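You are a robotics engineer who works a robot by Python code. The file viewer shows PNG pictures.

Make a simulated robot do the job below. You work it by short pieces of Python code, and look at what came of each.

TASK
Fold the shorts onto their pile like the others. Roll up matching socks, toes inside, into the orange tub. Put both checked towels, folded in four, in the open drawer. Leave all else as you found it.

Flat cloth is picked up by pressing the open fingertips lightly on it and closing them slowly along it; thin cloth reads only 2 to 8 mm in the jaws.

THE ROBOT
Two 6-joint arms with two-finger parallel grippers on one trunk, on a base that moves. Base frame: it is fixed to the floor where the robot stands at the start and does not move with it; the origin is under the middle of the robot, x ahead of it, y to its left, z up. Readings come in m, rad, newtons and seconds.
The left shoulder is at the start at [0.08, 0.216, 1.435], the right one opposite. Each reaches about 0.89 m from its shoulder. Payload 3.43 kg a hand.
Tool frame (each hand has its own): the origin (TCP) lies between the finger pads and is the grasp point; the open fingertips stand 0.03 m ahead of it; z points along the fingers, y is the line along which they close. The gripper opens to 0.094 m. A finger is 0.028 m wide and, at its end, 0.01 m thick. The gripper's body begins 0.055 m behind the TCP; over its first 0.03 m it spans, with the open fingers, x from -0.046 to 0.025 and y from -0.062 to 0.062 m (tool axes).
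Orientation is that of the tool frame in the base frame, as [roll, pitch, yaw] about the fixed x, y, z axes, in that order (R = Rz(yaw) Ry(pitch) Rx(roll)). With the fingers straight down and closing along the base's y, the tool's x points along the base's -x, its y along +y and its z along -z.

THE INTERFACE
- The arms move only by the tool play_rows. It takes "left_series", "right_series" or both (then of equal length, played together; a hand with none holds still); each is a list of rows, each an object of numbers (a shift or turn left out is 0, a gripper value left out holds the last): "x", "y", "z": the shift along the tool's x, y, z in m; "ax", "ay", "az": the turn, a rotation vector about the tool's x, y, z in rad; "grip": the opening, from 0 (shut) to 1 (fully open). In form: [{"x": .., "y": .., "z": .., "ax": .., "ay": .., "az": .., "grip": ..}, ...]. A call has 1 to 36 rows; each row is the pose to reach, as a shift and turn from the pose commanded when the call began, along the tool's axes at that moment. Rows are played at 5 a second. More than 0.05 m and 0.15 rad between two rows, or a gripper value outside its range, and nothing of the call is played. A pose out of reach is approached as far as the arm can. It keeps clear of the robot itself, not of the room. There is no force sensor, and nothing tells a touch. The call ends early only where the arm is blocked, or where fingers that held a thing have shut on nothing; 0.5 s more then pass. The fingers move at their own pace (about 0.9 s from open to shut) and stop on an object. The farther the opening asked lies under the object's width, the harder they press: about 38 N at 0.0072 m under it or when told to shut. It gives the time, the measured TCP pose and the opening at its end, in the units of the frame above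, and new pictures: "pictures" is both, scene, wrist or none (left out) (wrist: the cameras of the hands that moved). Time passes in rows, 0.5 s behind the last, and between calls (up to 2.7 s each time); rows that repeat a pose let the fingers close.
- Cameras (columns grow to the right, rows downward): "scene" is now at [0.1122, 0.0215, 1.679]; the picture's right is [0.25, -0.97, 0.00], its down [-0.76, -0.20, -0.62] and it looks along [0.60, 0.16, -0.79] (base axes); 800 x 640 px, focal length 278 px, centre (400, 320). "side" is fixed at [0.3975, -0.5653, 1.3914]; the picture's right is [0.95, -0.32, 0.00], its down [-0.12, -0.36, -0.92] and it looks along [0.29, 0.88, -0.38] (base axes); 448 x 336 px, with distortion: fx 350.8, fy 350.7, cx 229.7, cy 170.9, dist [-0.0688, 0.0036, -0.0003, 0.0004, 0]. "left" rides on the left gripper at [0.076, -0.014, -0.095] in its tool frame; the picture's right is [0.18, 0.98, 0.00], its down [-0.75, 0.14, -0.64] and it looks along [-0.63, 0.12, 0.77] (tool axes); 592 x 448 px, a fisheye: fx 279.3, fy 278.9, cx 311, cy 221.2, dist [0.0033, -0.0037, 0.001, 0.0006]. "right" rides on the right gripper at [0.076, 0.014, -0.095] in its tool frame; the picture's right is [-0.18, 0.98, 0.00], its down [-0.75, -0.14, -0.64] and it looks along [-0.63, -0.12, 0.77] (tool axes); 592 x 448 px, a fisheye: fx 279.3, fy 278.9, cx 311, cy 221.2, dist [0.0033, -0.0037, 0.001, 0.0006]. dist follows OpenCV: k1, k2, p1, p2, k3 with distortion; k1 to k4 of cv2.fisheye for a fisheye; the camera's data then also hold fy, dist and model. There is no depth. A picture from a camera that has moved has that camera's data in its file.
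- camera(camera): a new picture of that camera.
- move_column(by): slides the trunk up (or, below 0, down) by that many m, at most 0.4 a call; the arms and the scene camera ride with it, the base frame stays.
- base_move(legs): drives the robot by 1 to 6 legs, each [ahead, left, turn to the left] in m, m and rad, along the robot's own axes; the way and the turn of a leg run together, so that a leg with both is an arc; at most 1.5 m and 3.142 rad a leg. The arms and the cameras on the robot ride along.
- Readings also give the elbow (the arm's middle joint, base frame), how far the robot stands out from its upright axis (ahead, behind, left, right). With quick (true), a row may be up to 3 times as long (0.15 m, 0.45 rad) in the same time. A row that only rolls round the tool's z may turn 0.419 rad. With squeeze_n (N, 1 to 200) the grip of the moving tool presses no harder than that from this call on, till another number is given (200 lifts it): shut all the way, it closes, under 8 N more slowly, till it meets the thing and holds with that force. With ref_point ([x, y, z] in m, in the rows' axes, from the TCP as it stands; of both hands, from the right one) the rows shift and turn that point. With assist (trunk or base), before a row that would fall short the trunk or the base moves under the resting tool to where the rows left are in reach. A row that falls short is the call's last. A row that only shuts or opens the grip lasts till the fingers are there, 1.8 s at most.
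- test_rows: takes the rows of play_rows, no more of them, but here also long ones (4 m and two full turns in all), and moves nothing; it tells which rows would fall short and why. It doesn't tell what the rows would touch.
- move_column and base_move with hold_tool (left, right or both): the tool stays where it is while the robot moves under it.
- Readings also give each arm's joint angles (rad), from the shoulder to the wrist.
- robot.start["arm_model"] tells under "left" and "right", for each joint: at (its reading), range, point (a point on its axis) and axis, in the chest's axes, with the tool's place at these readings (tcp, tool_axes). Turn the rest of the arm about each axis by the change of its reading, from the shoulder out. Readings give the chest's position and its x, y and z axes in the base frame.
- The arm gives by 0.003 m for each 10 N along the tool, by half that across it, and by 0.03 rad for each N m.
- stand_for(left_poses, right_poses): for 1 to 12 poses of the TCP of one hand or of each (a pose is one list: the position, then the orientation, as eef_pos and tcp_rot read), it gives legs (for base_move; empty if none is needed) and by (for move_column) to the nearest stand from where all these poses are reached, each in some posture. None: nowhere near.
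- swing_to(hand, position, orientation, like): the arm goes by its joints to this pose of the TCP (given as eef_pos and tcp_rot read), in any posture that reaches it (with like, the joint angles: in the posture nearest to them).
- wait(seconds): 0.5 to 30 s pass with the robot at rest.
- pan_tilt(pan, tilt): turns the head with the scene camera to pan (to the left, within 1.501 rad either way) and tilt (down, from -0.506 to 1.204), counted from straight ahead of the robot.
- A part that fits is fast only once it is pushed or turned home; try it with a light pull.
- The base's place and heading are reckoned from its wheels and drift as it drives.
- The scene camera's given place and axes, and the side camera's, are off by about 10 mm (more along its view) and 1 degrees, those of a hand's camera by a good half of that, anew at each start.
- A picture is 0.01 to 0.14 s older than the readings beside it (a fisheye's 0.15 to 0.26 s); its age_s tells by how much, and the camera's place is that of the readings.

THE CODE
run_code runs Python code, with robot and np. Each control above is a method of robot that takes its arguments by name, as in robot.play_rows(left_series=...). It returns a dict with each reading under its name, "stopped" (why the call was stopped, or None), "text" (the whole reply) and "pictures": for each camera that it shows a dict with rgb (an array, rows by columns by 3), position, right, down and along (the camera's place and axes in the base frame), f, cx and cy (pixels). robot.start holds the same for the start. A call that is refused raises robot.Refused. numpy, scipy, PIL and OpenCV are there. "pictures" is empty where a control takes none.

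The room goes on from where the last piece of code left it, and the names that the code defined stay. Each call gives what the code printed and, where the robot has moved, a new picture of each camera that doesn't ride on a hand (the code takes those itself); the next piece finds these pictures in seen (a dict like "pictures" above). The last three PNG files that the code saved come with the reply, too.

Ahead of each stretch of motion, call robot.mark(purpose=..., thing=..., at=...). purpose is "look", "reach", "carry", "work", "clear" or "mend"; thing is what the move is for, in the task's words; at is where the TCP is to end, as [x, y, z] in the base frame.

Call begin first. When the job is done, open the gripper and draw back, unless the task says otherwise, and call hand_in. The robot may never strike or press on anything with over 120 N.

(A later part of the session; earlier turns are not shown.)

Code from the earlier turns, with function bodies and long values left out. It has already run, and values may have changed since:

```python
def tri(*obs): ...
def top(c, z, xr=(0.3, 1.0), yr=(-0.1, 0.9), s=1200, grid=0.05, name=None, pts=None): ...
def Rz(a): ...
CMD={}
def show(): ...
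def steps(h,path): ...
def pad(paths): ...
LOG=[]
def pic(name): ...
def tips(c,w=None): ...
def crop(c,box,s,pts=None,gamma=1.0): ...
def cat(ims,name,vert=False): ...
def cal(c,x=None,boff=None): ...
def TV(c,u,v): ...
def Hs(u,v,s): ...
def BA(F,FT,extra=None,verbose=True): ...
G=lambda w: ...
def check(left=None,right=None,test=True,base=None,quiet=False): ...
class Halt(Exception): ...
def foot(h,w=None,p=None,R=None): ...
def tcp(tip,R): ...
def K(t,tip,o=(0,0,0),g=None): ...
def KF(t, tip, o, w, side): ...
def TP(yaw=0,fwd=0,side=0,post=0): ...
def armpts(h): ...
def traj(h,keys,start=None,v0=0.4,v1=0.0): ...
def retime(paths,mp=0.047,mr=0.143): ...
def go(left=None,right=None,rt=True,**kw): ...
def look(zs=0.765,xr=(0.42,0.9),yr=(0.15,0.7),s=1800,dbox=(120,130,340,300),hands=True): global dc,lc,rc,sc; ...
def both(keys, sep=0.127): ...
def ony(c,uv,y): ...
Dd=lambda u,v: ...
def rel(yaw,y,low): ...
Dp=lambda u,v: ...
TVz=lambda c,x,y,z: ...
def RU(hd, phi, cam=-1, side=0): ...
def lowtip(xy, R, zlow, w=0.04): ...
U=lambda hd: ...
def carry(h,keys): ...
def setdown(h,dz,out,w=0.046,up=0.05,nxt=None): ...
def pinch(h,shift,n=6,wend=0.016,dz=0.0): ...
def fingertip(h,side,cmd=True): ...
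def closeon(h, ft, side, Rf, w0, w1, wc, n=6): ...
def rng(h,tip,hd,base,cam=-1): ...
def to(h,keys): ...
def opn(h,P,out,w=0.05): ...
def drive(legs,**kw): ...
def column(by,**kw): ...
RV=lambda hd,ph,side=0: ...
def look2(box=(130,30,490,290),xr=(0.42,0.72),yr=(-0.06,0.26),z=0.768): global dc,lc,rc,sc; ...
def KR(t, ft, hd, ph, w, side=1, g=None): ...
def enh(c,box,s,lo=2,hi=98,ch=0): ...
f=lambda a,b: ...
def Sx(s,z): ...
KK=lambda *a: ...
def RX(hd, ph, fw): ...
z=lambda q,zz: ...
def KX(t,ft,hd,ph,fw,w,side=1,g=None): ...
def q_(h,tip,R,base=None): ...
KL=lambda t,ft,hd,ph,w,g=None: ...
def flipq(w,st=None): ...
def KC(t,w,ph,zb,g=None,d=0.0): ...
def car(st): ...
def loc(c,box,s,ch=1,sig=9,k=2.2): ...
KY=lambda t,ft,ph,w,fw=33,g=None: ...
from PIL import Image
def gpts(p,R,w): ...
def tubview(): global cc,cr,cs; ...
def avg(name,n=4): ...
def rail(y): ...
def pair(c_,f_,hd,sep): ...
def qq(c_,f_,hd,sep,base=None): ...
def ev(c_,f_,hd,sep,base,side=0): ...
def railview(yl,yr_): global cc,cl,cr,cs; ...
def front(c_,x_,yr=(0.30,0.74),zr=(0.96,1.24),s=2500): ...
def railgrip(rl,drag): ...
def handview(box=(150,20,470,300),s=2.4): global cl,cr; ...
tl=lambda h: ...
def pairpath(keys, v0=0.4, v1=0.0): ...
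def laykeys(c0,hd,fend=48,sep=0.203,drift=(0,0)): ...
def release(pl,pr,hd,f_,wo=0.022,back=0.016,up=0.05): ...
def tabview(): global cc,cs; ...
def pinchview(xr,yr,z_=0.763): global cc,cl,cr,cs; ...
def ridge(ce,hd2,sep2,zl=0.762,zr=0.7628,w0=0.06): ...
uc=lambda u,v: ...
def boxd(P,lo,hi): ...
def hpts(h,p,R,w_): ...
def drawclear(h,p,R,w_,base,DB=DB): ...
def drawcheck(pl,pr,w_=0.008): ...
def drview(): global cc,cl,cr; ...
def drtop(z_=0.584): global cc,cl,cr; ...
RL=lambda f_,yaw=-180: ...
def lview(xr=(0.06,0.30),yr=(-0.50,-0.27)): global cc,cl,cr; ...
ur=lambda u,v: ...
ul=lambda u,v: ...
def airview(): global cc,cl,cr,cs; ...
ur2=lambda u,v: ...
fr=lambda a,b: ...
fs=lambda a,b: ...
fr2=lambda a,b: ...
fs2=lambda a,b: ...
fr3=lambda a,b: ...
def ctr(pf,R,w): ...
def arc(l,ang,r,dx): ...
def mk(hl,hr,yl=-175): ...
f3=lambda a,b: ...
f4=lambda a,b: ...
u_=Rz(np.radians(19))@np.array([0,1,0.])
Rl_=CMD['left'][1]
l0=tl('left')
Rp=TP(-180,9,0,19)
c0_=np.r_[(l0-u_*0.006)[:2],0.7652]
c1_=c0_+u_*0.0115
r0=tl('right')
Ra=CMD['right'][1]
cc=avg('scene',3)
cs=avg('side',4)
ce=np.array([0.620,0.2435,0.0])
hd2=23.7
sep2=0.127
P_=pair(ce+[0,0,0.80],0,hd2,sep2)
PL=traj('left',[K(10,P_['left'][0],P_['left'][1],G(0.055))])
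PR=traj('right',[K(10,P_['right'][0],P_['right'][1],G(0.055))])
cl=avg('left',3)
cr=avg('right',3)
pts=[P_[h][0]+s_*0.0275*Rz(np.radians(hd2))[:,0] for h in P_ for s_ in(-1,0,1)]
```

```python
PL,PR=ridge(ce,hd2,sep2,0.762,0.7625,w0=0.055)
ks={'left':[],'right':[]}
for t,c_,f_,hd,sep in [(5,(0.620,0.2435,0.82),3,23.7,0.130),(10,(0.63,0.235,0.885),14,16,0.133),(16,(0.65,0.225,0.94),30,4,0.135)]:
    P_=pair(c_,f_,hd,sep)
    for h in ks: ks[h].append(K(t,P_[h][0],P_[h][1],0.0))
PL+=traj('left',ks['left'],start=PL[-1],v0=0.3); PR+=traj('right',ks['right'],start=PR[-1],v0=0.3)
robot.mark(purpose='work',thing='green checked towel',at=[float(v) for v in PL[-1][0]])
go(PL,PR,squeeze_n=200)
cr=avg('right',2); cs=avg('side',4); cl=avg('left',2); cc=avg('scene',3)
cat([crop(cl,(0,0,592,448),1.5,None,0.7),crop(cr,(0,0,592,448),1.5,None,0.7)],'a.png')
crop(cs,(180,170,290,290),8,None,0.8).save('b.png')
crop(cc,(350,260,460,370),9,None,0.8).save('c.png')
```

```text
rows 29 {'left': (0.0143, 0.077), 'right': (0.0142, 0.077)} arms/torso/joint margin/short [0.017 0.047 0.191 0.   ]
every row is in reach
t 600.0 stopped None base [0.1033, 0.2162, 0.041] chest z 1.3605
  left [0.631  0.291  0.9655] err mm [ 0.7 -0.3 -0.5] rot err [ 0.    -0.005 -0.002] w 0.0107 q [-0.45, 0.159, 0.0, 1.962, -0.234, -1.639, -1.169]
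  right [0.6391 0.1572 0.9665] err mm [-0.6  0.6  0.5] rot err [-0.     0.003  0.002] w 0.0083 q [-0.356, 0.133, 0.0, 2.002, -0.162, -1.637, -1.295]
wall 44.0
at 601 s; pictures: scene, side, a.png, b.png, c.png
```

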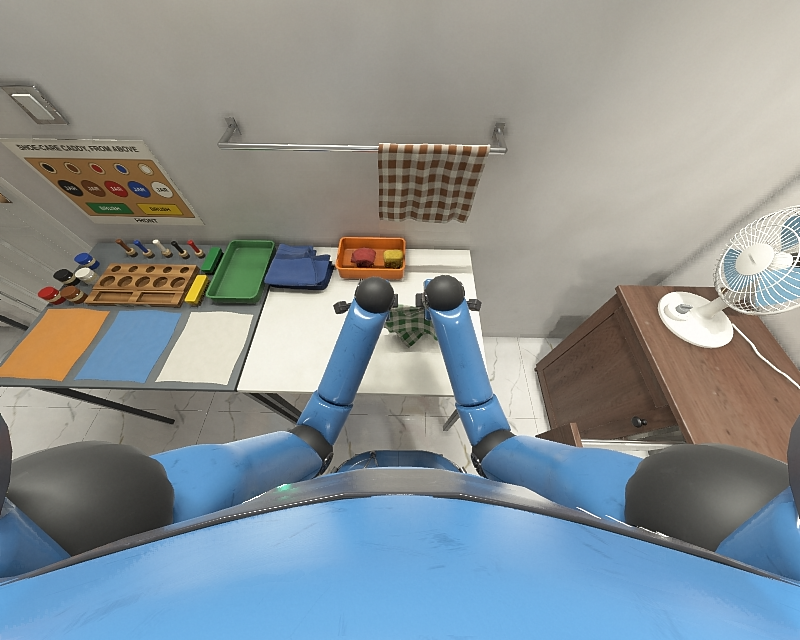

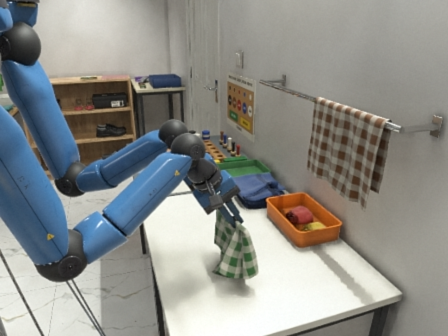

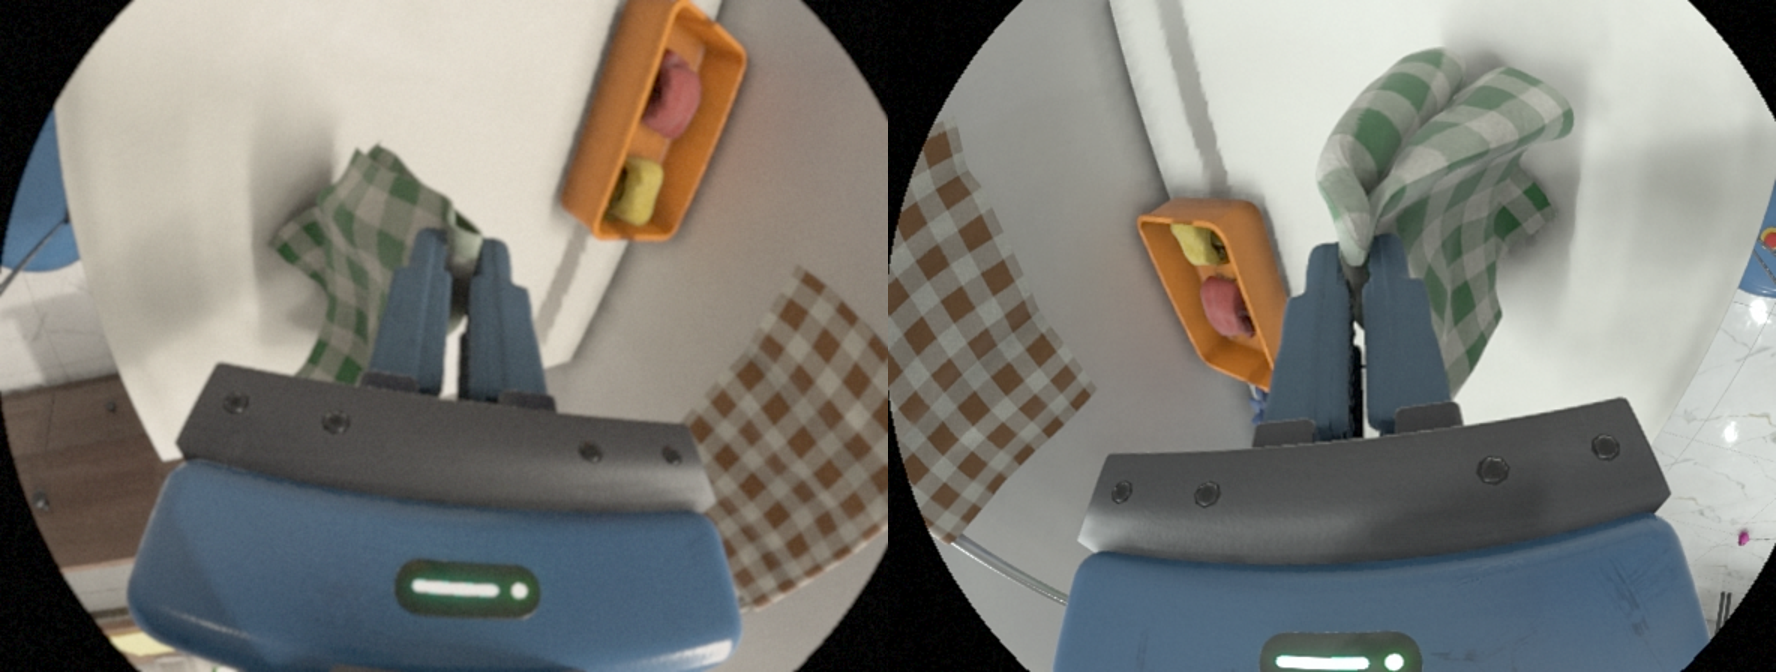

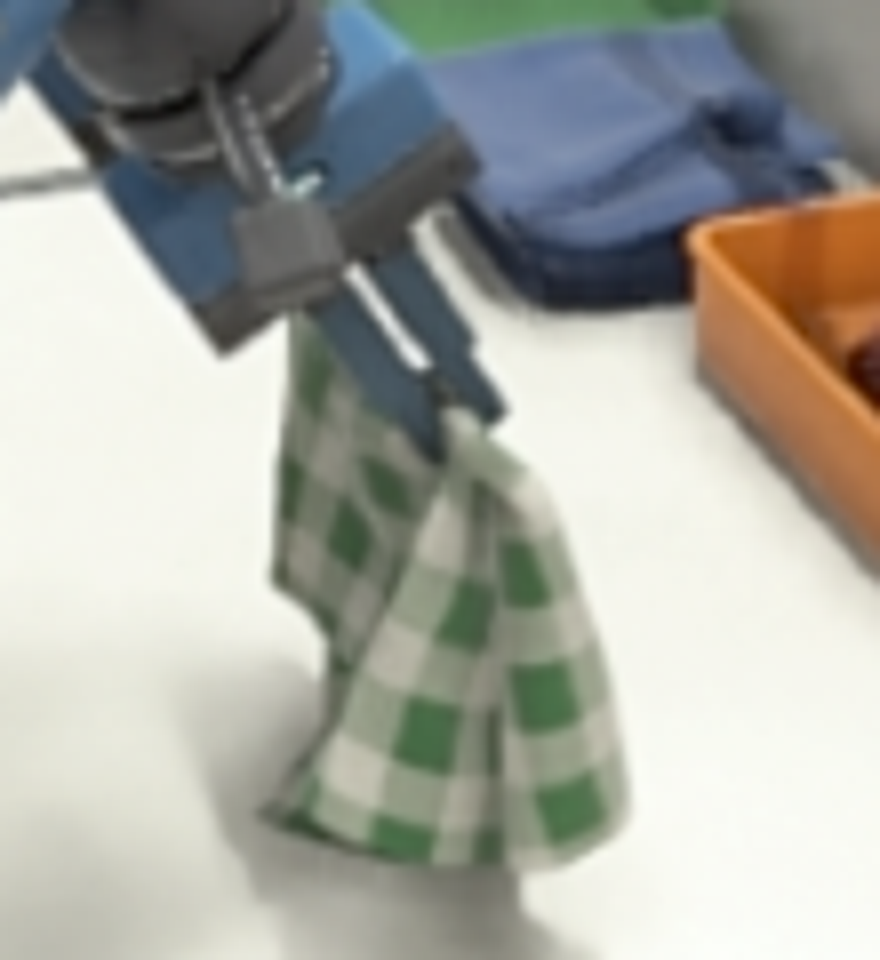

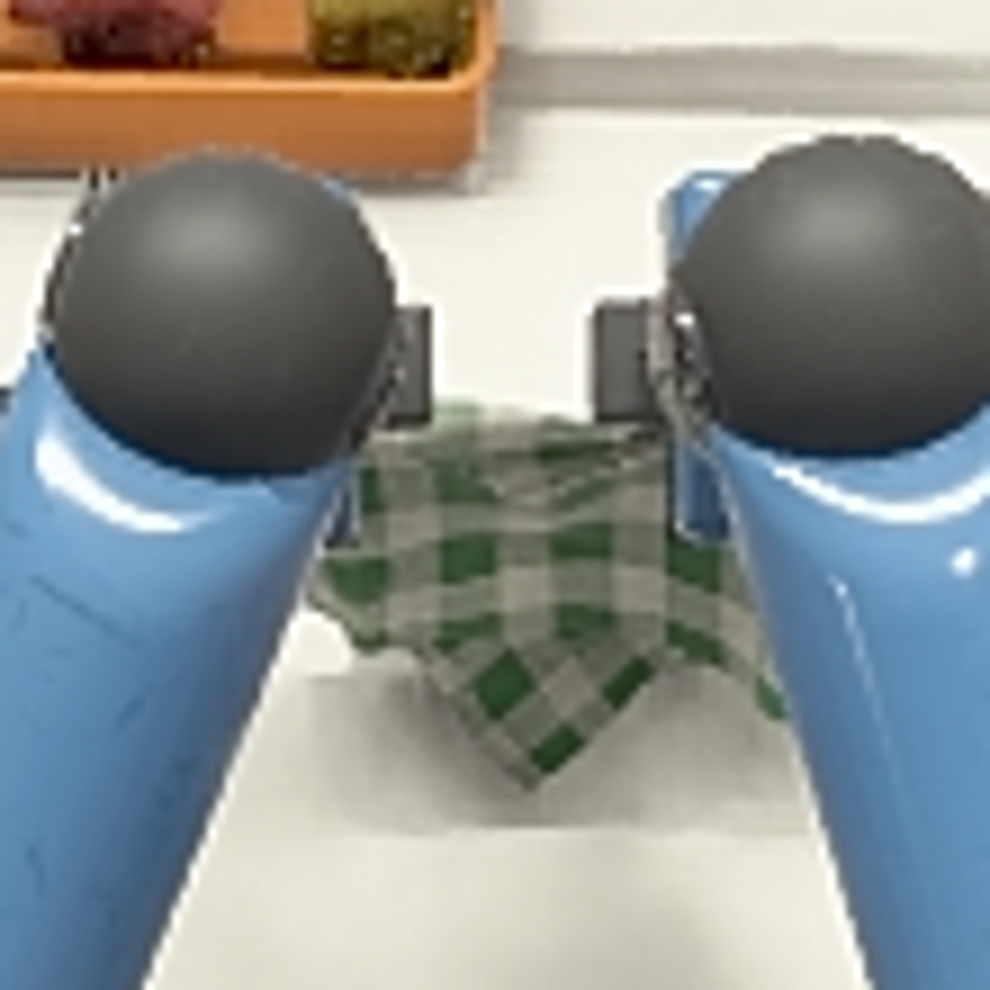

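```python
cr=avg('right',6); cs=avg('side',8); cl=avg('left',6); cc=avg('scene',8)
crop(cl,(160,80,350,270),5.5,None,0.6).save('a.png')
crop(cr,(270,20,480,270),4.5,None,0.6).save('b.png')
crop(cc,(380,298,442,352),16,None,0.6).save('c.png')
```

```text
at 601 s; pictures: a.png, b.png, c.png
```

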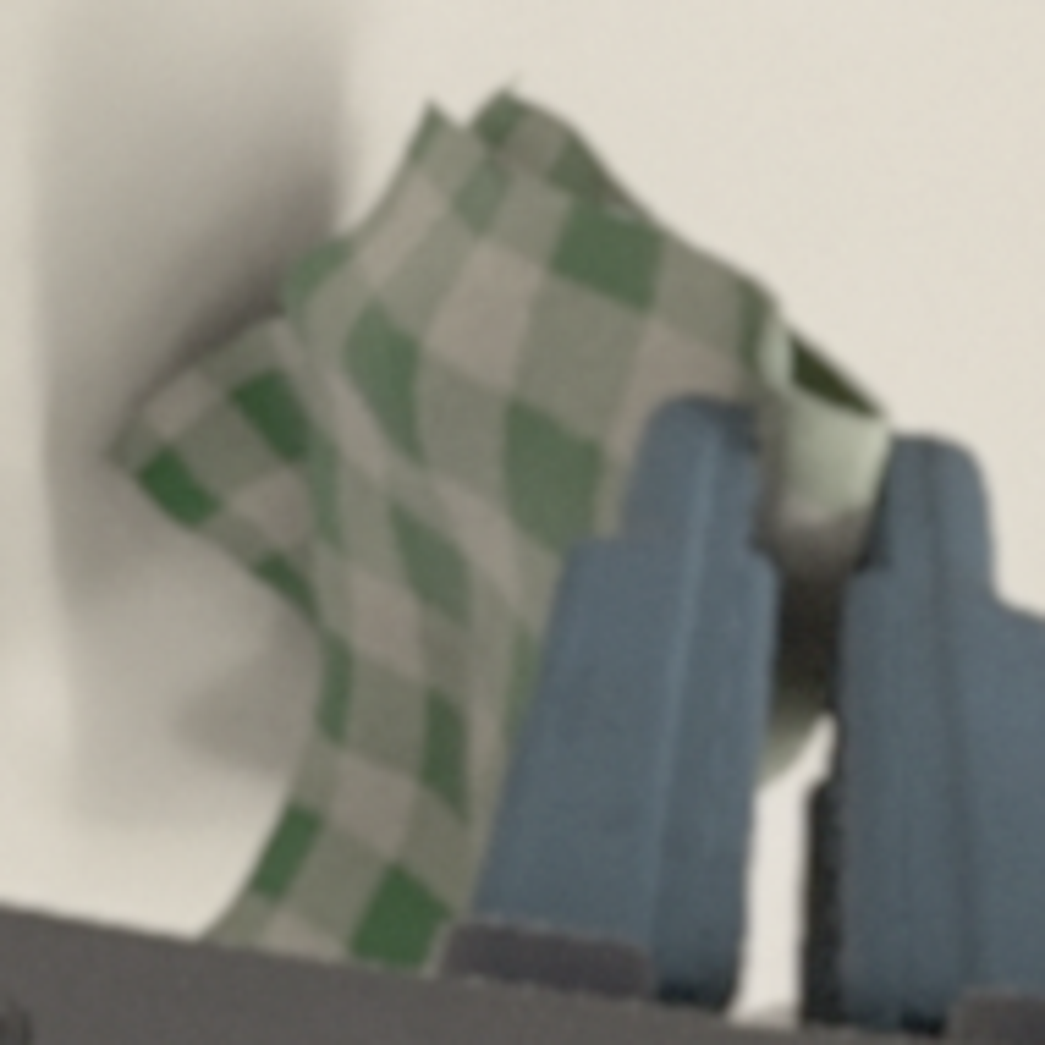

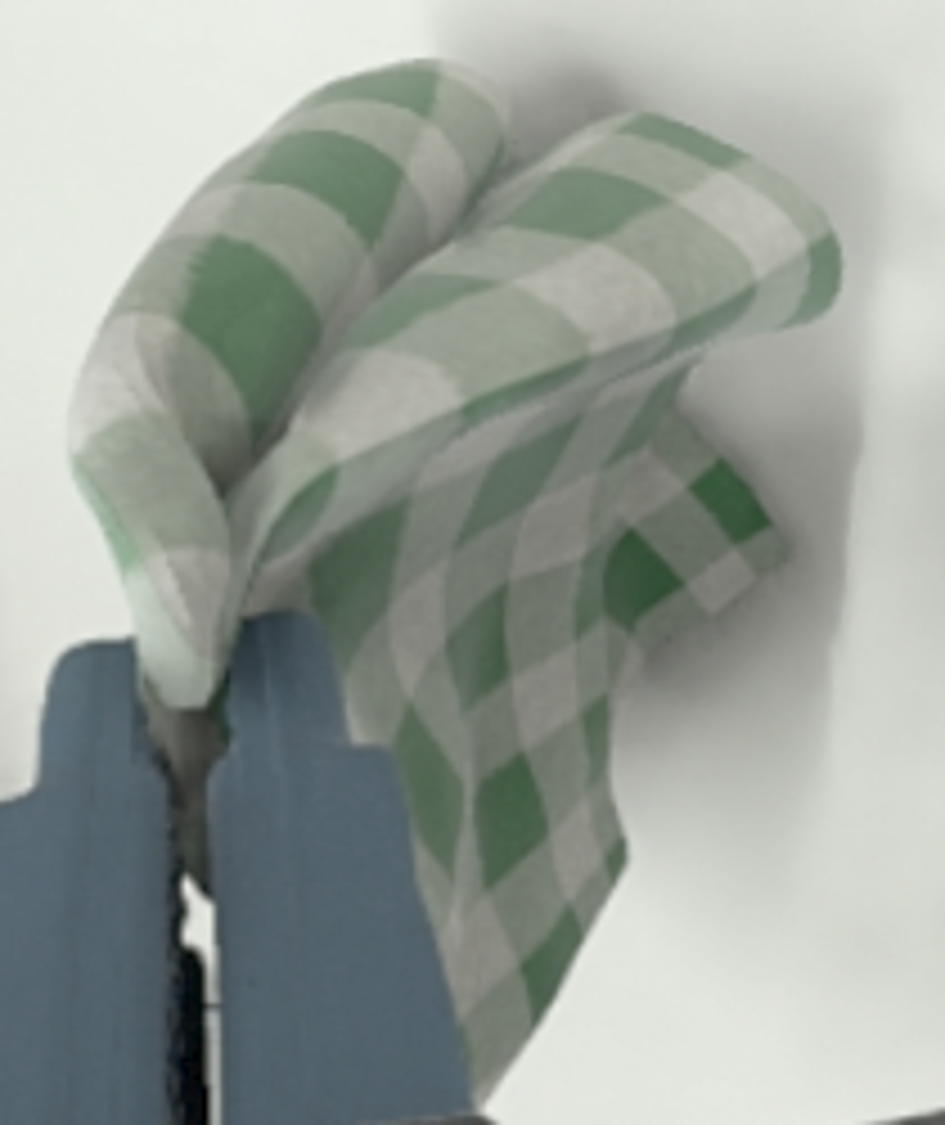

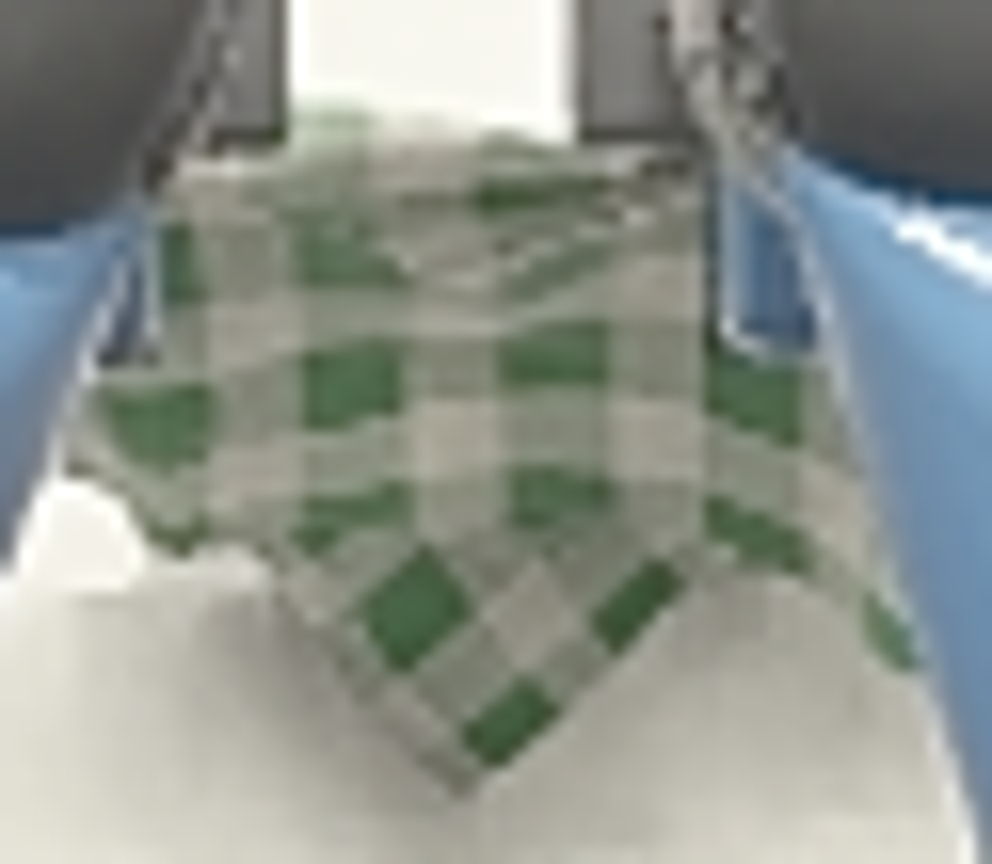

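```python
Cl,Cr,Cc,Cs=cal(cl),cal(cr),cal(cc),cal(cs)
gl=lambda a,b:(160+a/5.5-.5,80+b/5.5-.5); gr=lambda a,b:(270+a/4.5-.5,20+b/4.5-.5); gc=lambda a,b:(380+a/16-.5,298+b/16-.5); gs=lambda a,b:(180+a/8-.5,170+b/8-.5)
print('B',tri((Cl,gl(110,460)),(Cr,gr(788,555)),(Cc,gc(460,795))))
print('G in B',tri((Cl,gl(272,412)),(Cr,gr(640,580)),(Cc,gc(415,605))))
print('A',tri((Cl,gl(433,100)),(Cs,gs(275,580))),'C',tri((Cl,gl(505,92)),(Cs,gs(275,580))))
print('hem G2',tri((Cl,gl(320,470)),(Cc,gc(350,515))),'hem G3',tri((Cl,gl(335,690)),(Cc,gc(560,495))))
print('near right',tri((Cr,gr(835,270)),(Cs,gs(300,820))),'far right',tri((Cr,gr(440,60)),(Cs,gs(590,850))))
print(tl('left'),tl('right'))
old=[c for c in LOG if 440<c['t']<452]; print([(c['name'],round(c['t'],1)) for c in old])
```

```text
B (array([0.6015, 0.2081, 0.7628]), [0.0005, 0.0034, 0.003])
G in B (array([0.6361, 0.2192, 0.7716]), [0.0028, 0.0022, 0.0019])
A (array([0.6426, 0.2952, 0.7978]), [0.0072, 0.0072]) C (array([0.6488, 0.2979, 0.7984]), [0.0132, 0.0132])
hem G2 (array([0.6327, 0.2311, 0.8155]), [0.0003, 0.0003]) hem G3 (array([0.6348, 0.1902, 0.8256]), [0.0008, 0.0008])
near right (array([0.5973, 0.128 , 0.821 ]), [0.0014, 0.0014]) far right (array([0.676 , 0.0972, 0.8107]), [0.0053, 0.0053])
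[0.64529144 0.29233557 0.94      ] [0.65470856 0.15766443 0.94      ]
[('left', 447.0), ('right', 447.0), ('left', 449.7), ('right', 449.7), ('scene', 449.7), ('left', 449.7), ('left', 449.7), ('left', 449.7), ('right', 449.7), ('right', 449.7), ('right', 449.7), ('scene', 449.7), ('scene', 449.7), ('scene', 449.7)]
at 601 s; pictures: none, as the robot has not moved
```

```python
old=[c for c in LOG if 415<c['t']<447]; print([(c['name'],round(c['t'],1),c.get('w')) for c in old])
def last(name,t): return [c for c in LOG if c['name']==name and abs(c['t']-t)<0.3][-1]
ts=sorted(set(round(c['t'],1) for c in old if c['name']=='left' and c['w']<0.012)); print(ts)
ims=[]
for t in ts[-4:]:
    row=[crop(last(n,t),(130,20,490,330),1.3,None,0.7) for n in('left','right') if [c for c in LOG if c['name']==n and abs(c['t']-t)<0.3]]
    cat(row,'t.png'); ims.append(Image.open('t.png').copy())
cat(ims,'a.png',vert=True)
```

```text
[('left', 423.9, 0.0035), ('right', 423.9, 0.011), ('side', 423.9, None), ('scene', 423.9, None), ('left', 423.9, 0.0035), ('left', 423.9, 0.0035), ('left', 423.9, 0.0035), ('left', 423.9, 0.0035), ('right', 423.9, 0.011), ('right', 423.9, 0.011), ('right', 423.9, 0.011), ('right', 423.9, 0.011), ('left', 423.9, 0.0035), ('right', 423.9, 0.011), ('scene', 423.9, None), ('side', 423.9, None), ('left', 423.9, 0.0035), ('left', 423.9, 0.0035), ('left', 423.9, 0.0035), ('left', 423.9, 0.0035), ('right', 423.9, 0.011), ('right', 423.9, 0.011), ('right', 423.9, 0.011), ('right', 423.9, 0.011), ('left', 425.5, 0.0032), ('right', 425.5, 0.011), ('side', 425.5, None), ('scene', 425.5, None), ('left', 428.6, 0.003), ('right', 428.6, 0.0095), ('side', 428.6, None), ('scene', 428.6, None), ('left', 439.9, 0.003), ('right', 439.9, 0.01), ('left', 439.9, 0.003), ('left',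 439.9, 0.003), ('left', 439.9, 0.003), ('right', 439.9, 0.01), ('right', 439.9, 0.01), ('right', 439.9, 0.01), ('scene', 439.9, None), ('scene', 439.9, None), ('scene', 439.9, None)]
[423.9, 425.5, 428.6, 439.9]
at 601 s; pictures: t.png, a.png
```

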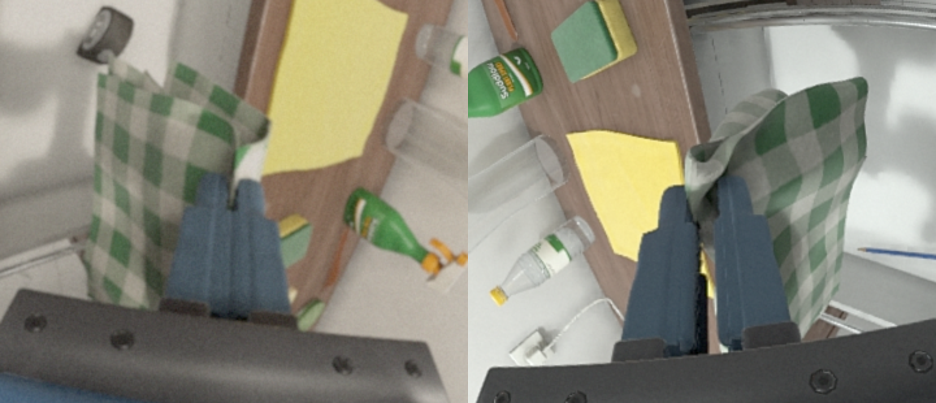

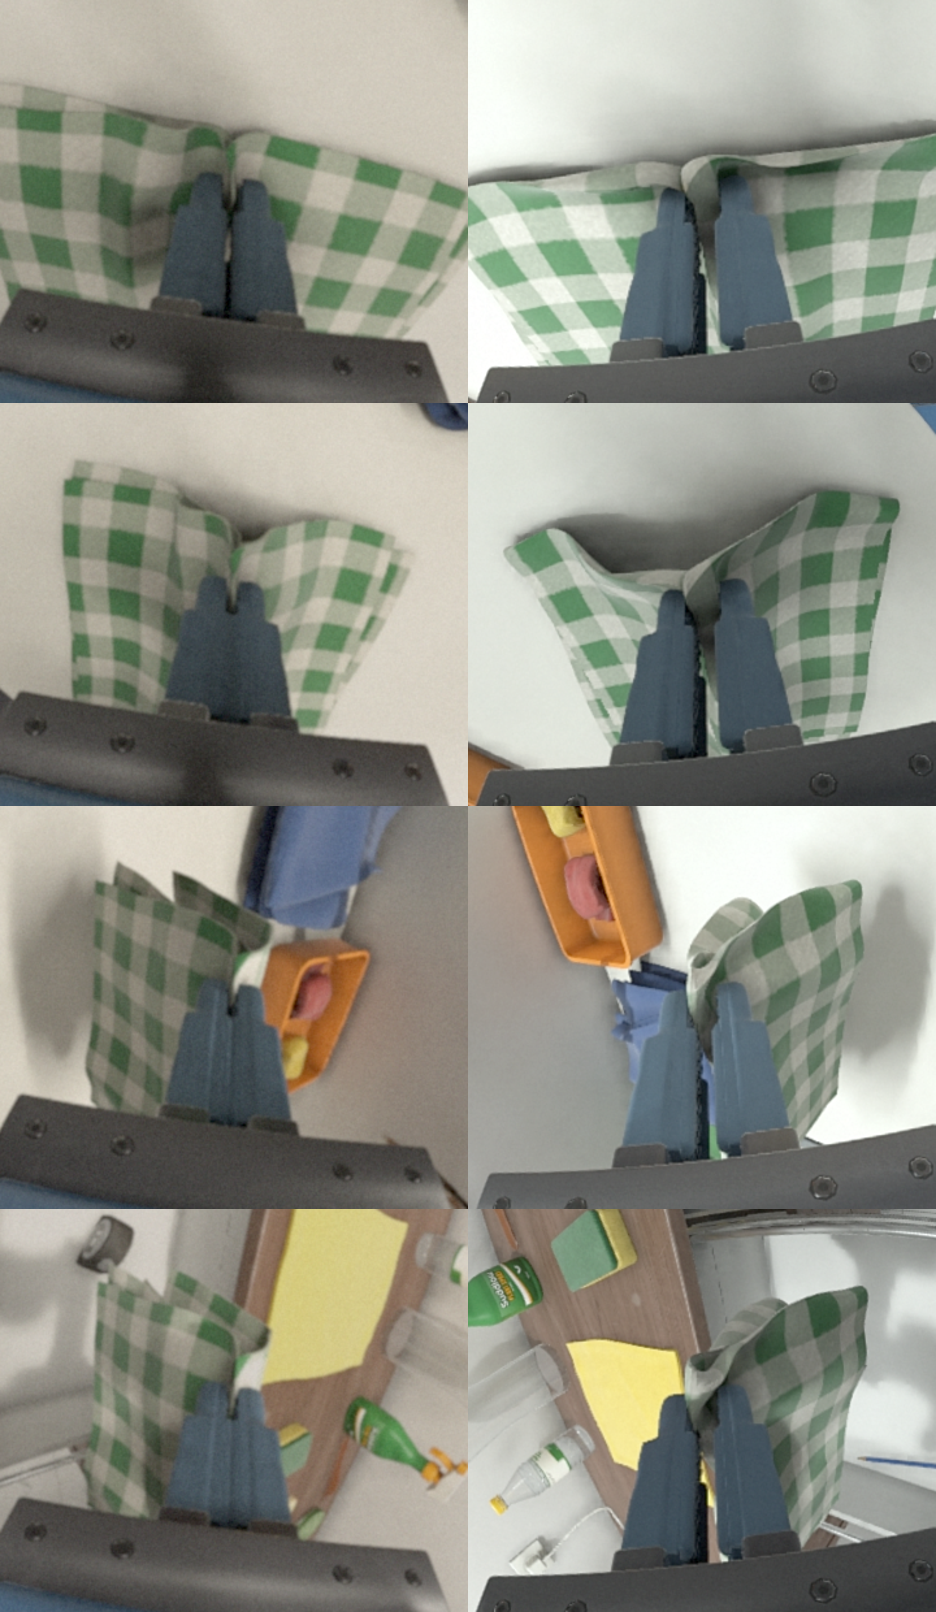

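```python
PL,PR=pairpath([(4,(0.675,0.23,0.905),28,4,0.133,0.0),(9,(0.725,0.24,0.845),24,3,0.133,0.0),(13,(0.762,0.245,0.80),20,2,0.133,0.0)])
pe,Re,_=PR[-1]; te=pe+0.03*Re[:,2]
PR+=traj('right',[K(2,te,Re,G(0.03)),K(6,te+[-0.01,-0.015,0.05],Re,G(0.036)),K(13,(0.62,0.15,0.84),TP(80,8,0,10),G(0.036))],start=PR[-1],v0=0)
robot.mark(purpose='mend',thing='green checked towel',at=[float(v) for v in PR[-1][0]])
go(PL,PR)
cr=avg('right',3); cs=avg('side',4); cl=avg('left',2); cc=avg('scene',3)
top(cal(cc),0.763,(0.5,0.86),(0.05,0.42),s=2400,name='a.png')
top(cal(cr),0.762,(0.54,0.80),(0.10,0.36),s=3600,grid=0.02,name='b.png')
crop(cs,(170,190,310,300),7,None,0.8).save('c.png')
```

```text
rows 26 {'left': (0.0196, 0.024), 'right': (0.0264, 0.046)} arms/torso/joint margin/short [0.023 0.048 0.267 0.   ]
every row is in reach
t 611.6 stopped None base [0.1033, 0.2162, 0.041] chest z 1.3605
  left [0.7497 0.311  0.828 ] err mm [ 0.3 -0.1 -0.2] rot err [ 0.    -0.004  0.005] w 0.0107 q [-0.291, 0.487, 0.0, 1.082, -0.105, -1.234, -1.265]
  right [0.6148 0.1494 0.8702] err mm [-1.1  0.1  0.5] rot err [-0.005 -0.    -0.002] w 0.0365 q [-0.3, 0.185, 0.0, 1.696, -0.028, -1.745, -1.232]
wall 49.8
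at 612 s; pictures: scene, side, a.png, b.png, c.png
```

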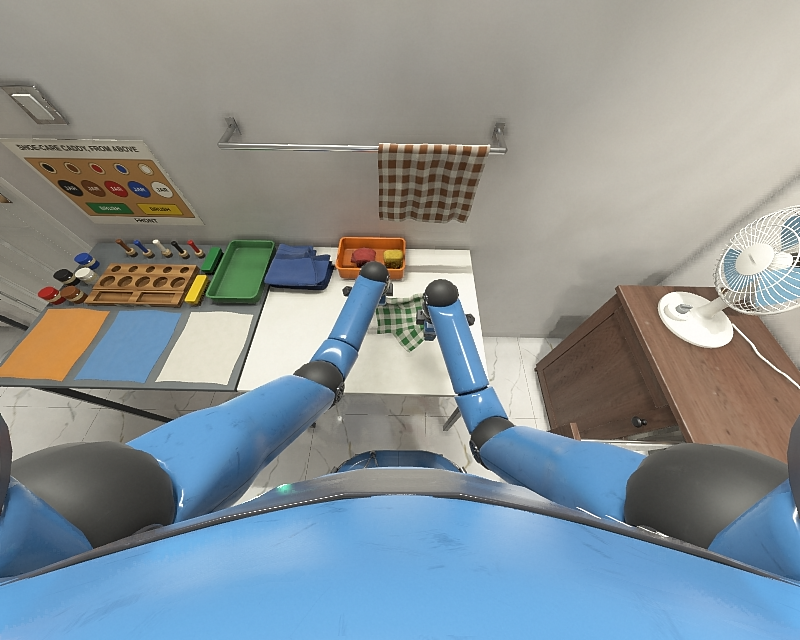

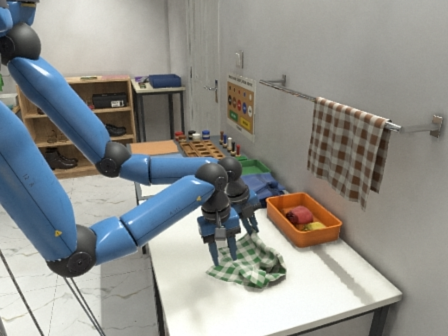

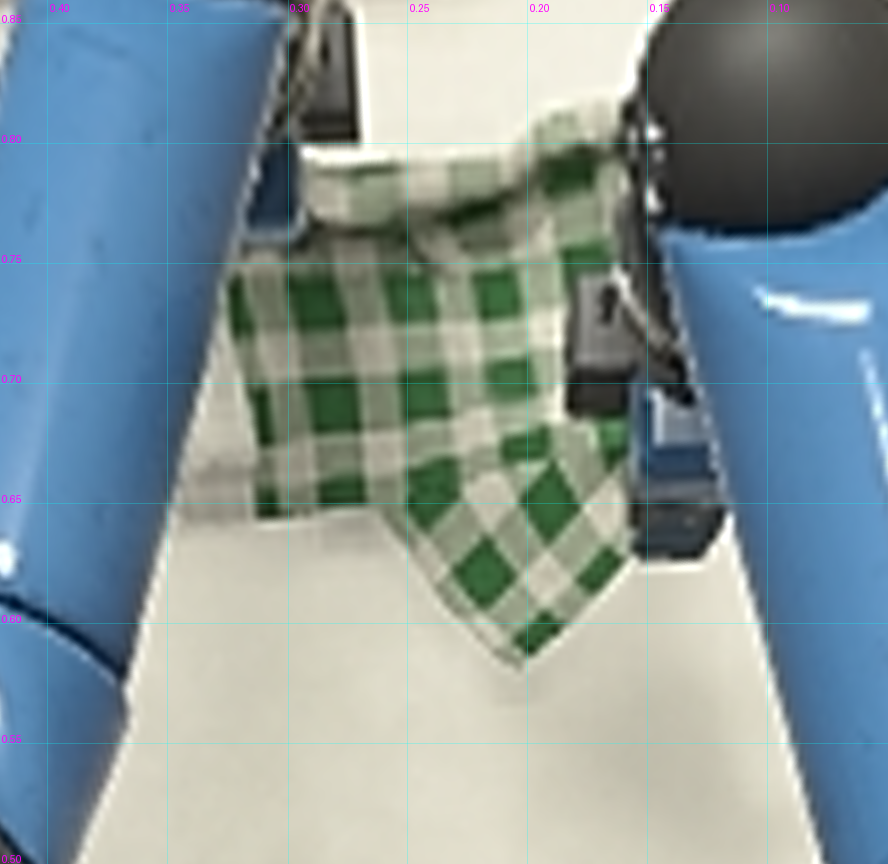

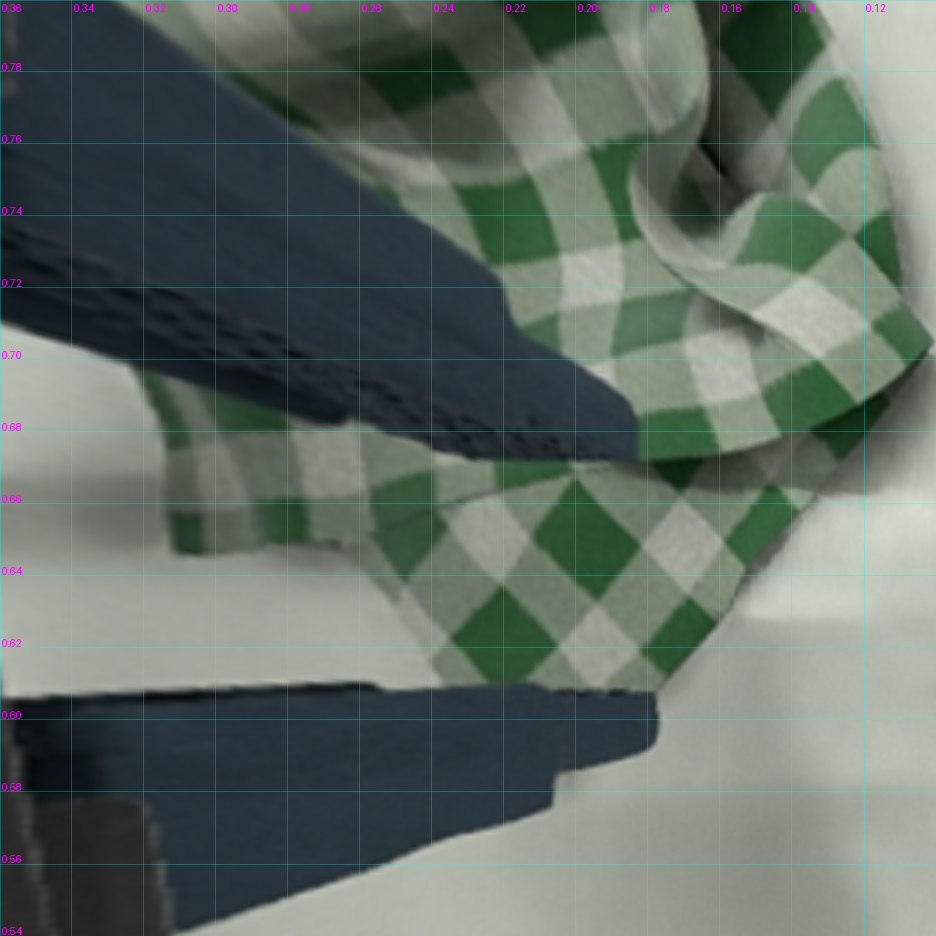

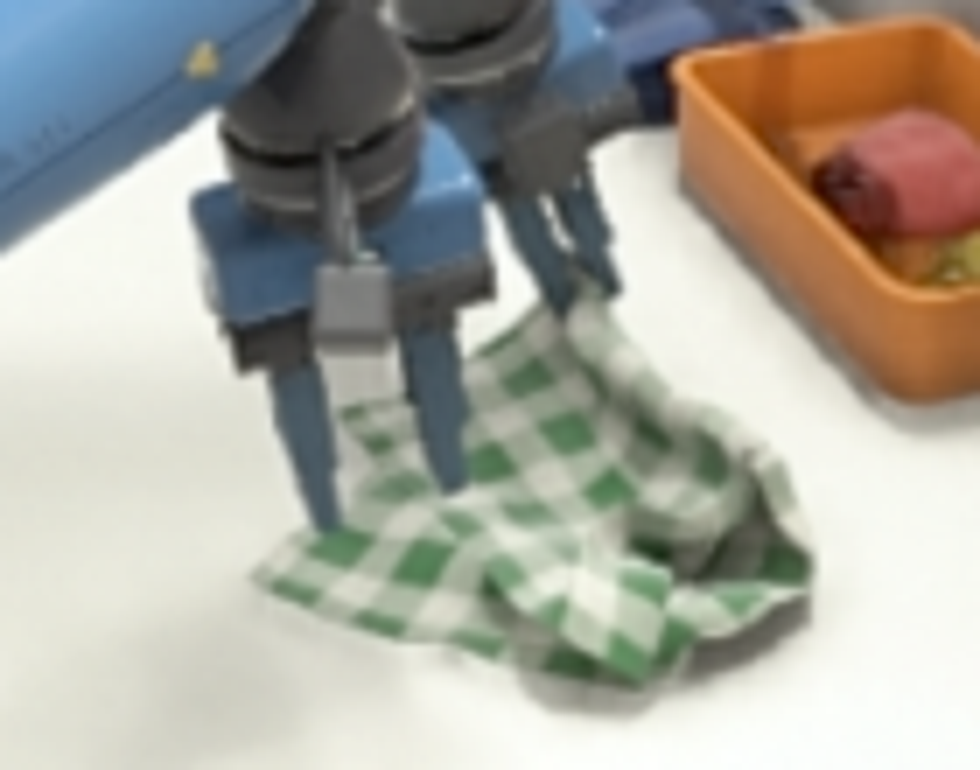

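```python
def pinch(h,tip,R,w0,rows=4,start=None):
    a_=traj(h,[K(rows,tip,R,G(w0))],start=start); q=a_[-1][0]
    n=max(2,int(round((w0-0.014)/0.005)))
    return a_+[(q,R,G(w_)) for w_ in np.linspace(w0,0.014,n+1)[1:]]+[(q,R,G(0.014)),(q,R,0.0)]
Rb=TP(43,0,0,0); cB=np.array([0.6115,0.1985,0.7608])
PR=traj('right',[K(6,cB+[0,-0.004,0.028],Rb,G(0.028))],v1=0.8)
PR+=pinch('right',cB,Rb,0.028,rows=3,start=PR[-1])
robot.mark(purpose='mend',thing='green checked towel',at=[float(v) for v in PR[-1][0]])
go(right=PR,squeeze_n=200)
PL=traj('left',[K(5,(0.755,0.335,0.86),TP(-90,22,0,0),0.0),K(11,(0.745,0.385,0.94),TP(-90,28,-5,0),0.0),K(17,(0.74,0.41,0.985),TP(-90,32,-10,0),0.0)])
PR=traj('right',[K(5,(0.615,0.17,0.82),TP(35,6,0,0),0.0),K(11,(0.66,0.115,0.915),TP(18,20,6,0),0.0),K(17,(0.715,0.085,0.985),TP(0,32,12,0),0.0)])
check(PL,PR)
```

```text
rows 15 {'right': (0.0112, 0.137)} arms/torso/joint margin/short [0.016 0.065 0.271 0.   ]
every row is in reach
t 620.0 stopped None base [0.1033, 0.2162, 0.041] chest z 1.3605
  left [0.7496 0.311  0.828 ] err mm [ 0.2 -0.1 -0.2] rot err [ 0.    -0.004  0.005] w 0.0107 q [-0.291, 0.487, 0.0, 1.082, -0.105, -1.234, -1.265]
  right [0.6115 0.1991 0.7919] err mm [0.  0.6 1.1] rot err [-0.002  0.005  0.   ] w 0.008 q [-0.391, 0.302, 0.0, 1.295, 0.0, -1.602, -0.314]
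wall 29.4
rows 17 {'left': (0.0176, 0.027), 'right': (0.0214, 0.093)} arms/torso/joint margin/short [0.021 0.063 0.27  0.   ]
every row is in reach
at 620 s; pictures: scene, side
```

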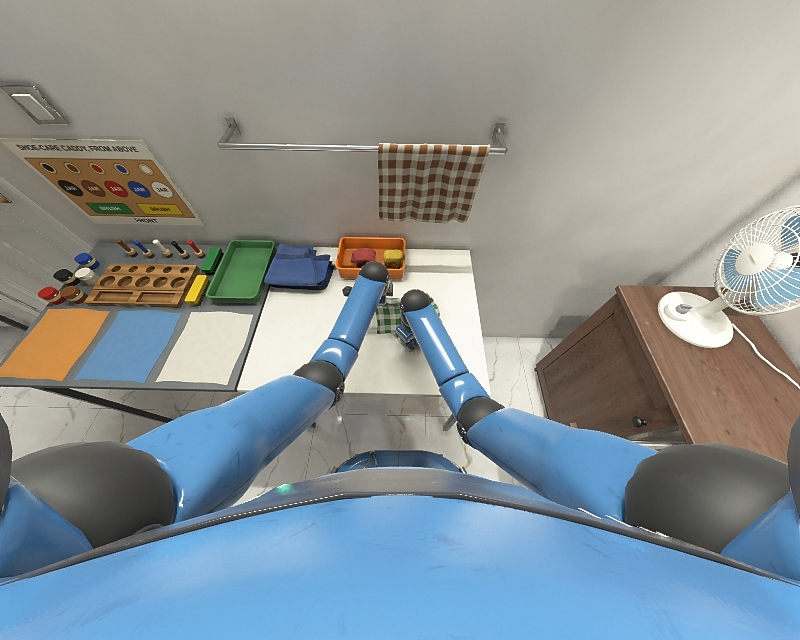

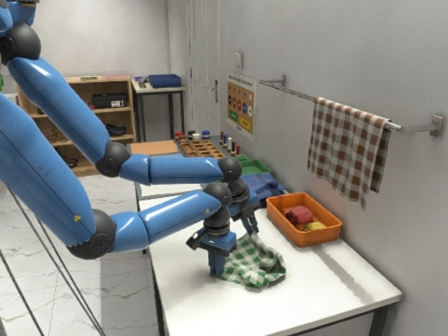

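```python
robot.mark(purpose='mend',thing='green checked towel',at=[float(v) for v in PR[-1][0]])
go(PL,PR)
cr=avg('right',3); cs=avg('side',4); cl=avg('left',2); cc=avg('scene',4)
crop(cc,(320,220,480,350),6.5,None,0.7).save('a.png')
crop(cs,(190,140,320,290),7,None,0.8).save('b.png')
cat([crop(cl,(0,0,592,448),1.5,None,0.7),crop(cr,(0,0,592,448),1.5,None,0.7)],'c.png')
```

```text
rows 17 {'left': (0.0176, 0.027), 'right': (0.0214, 0.093)} arms/torso/joint margin/short [0.021 0.063 0.27  0.   ]
every row is in reach
t 623.9 stopped None base [0.1033, 0.2162, 0.041] chest z 1.3605
  left [0.7245 0.4152 1.0094] err mm [ 0.4  0.8 -0.7] rot err [-0.001 -0.003  0.003] w 0.0075 q [-0.023, 0.346, 0.0, 1.824, 0.161, -1.602, -1.489]
  right [0.699  0.0803 1.0102] err mm [-0.1  0.6  0.3] rot err [-0.003  0.    -0.002] w 0.0015 q [-0.056, 0.244, 0.0, 1.977, 0.12, -1.641, 0.204]
wall 14.3
at 624 s; pictures: scene, side, a.png, b.png, c.png
```

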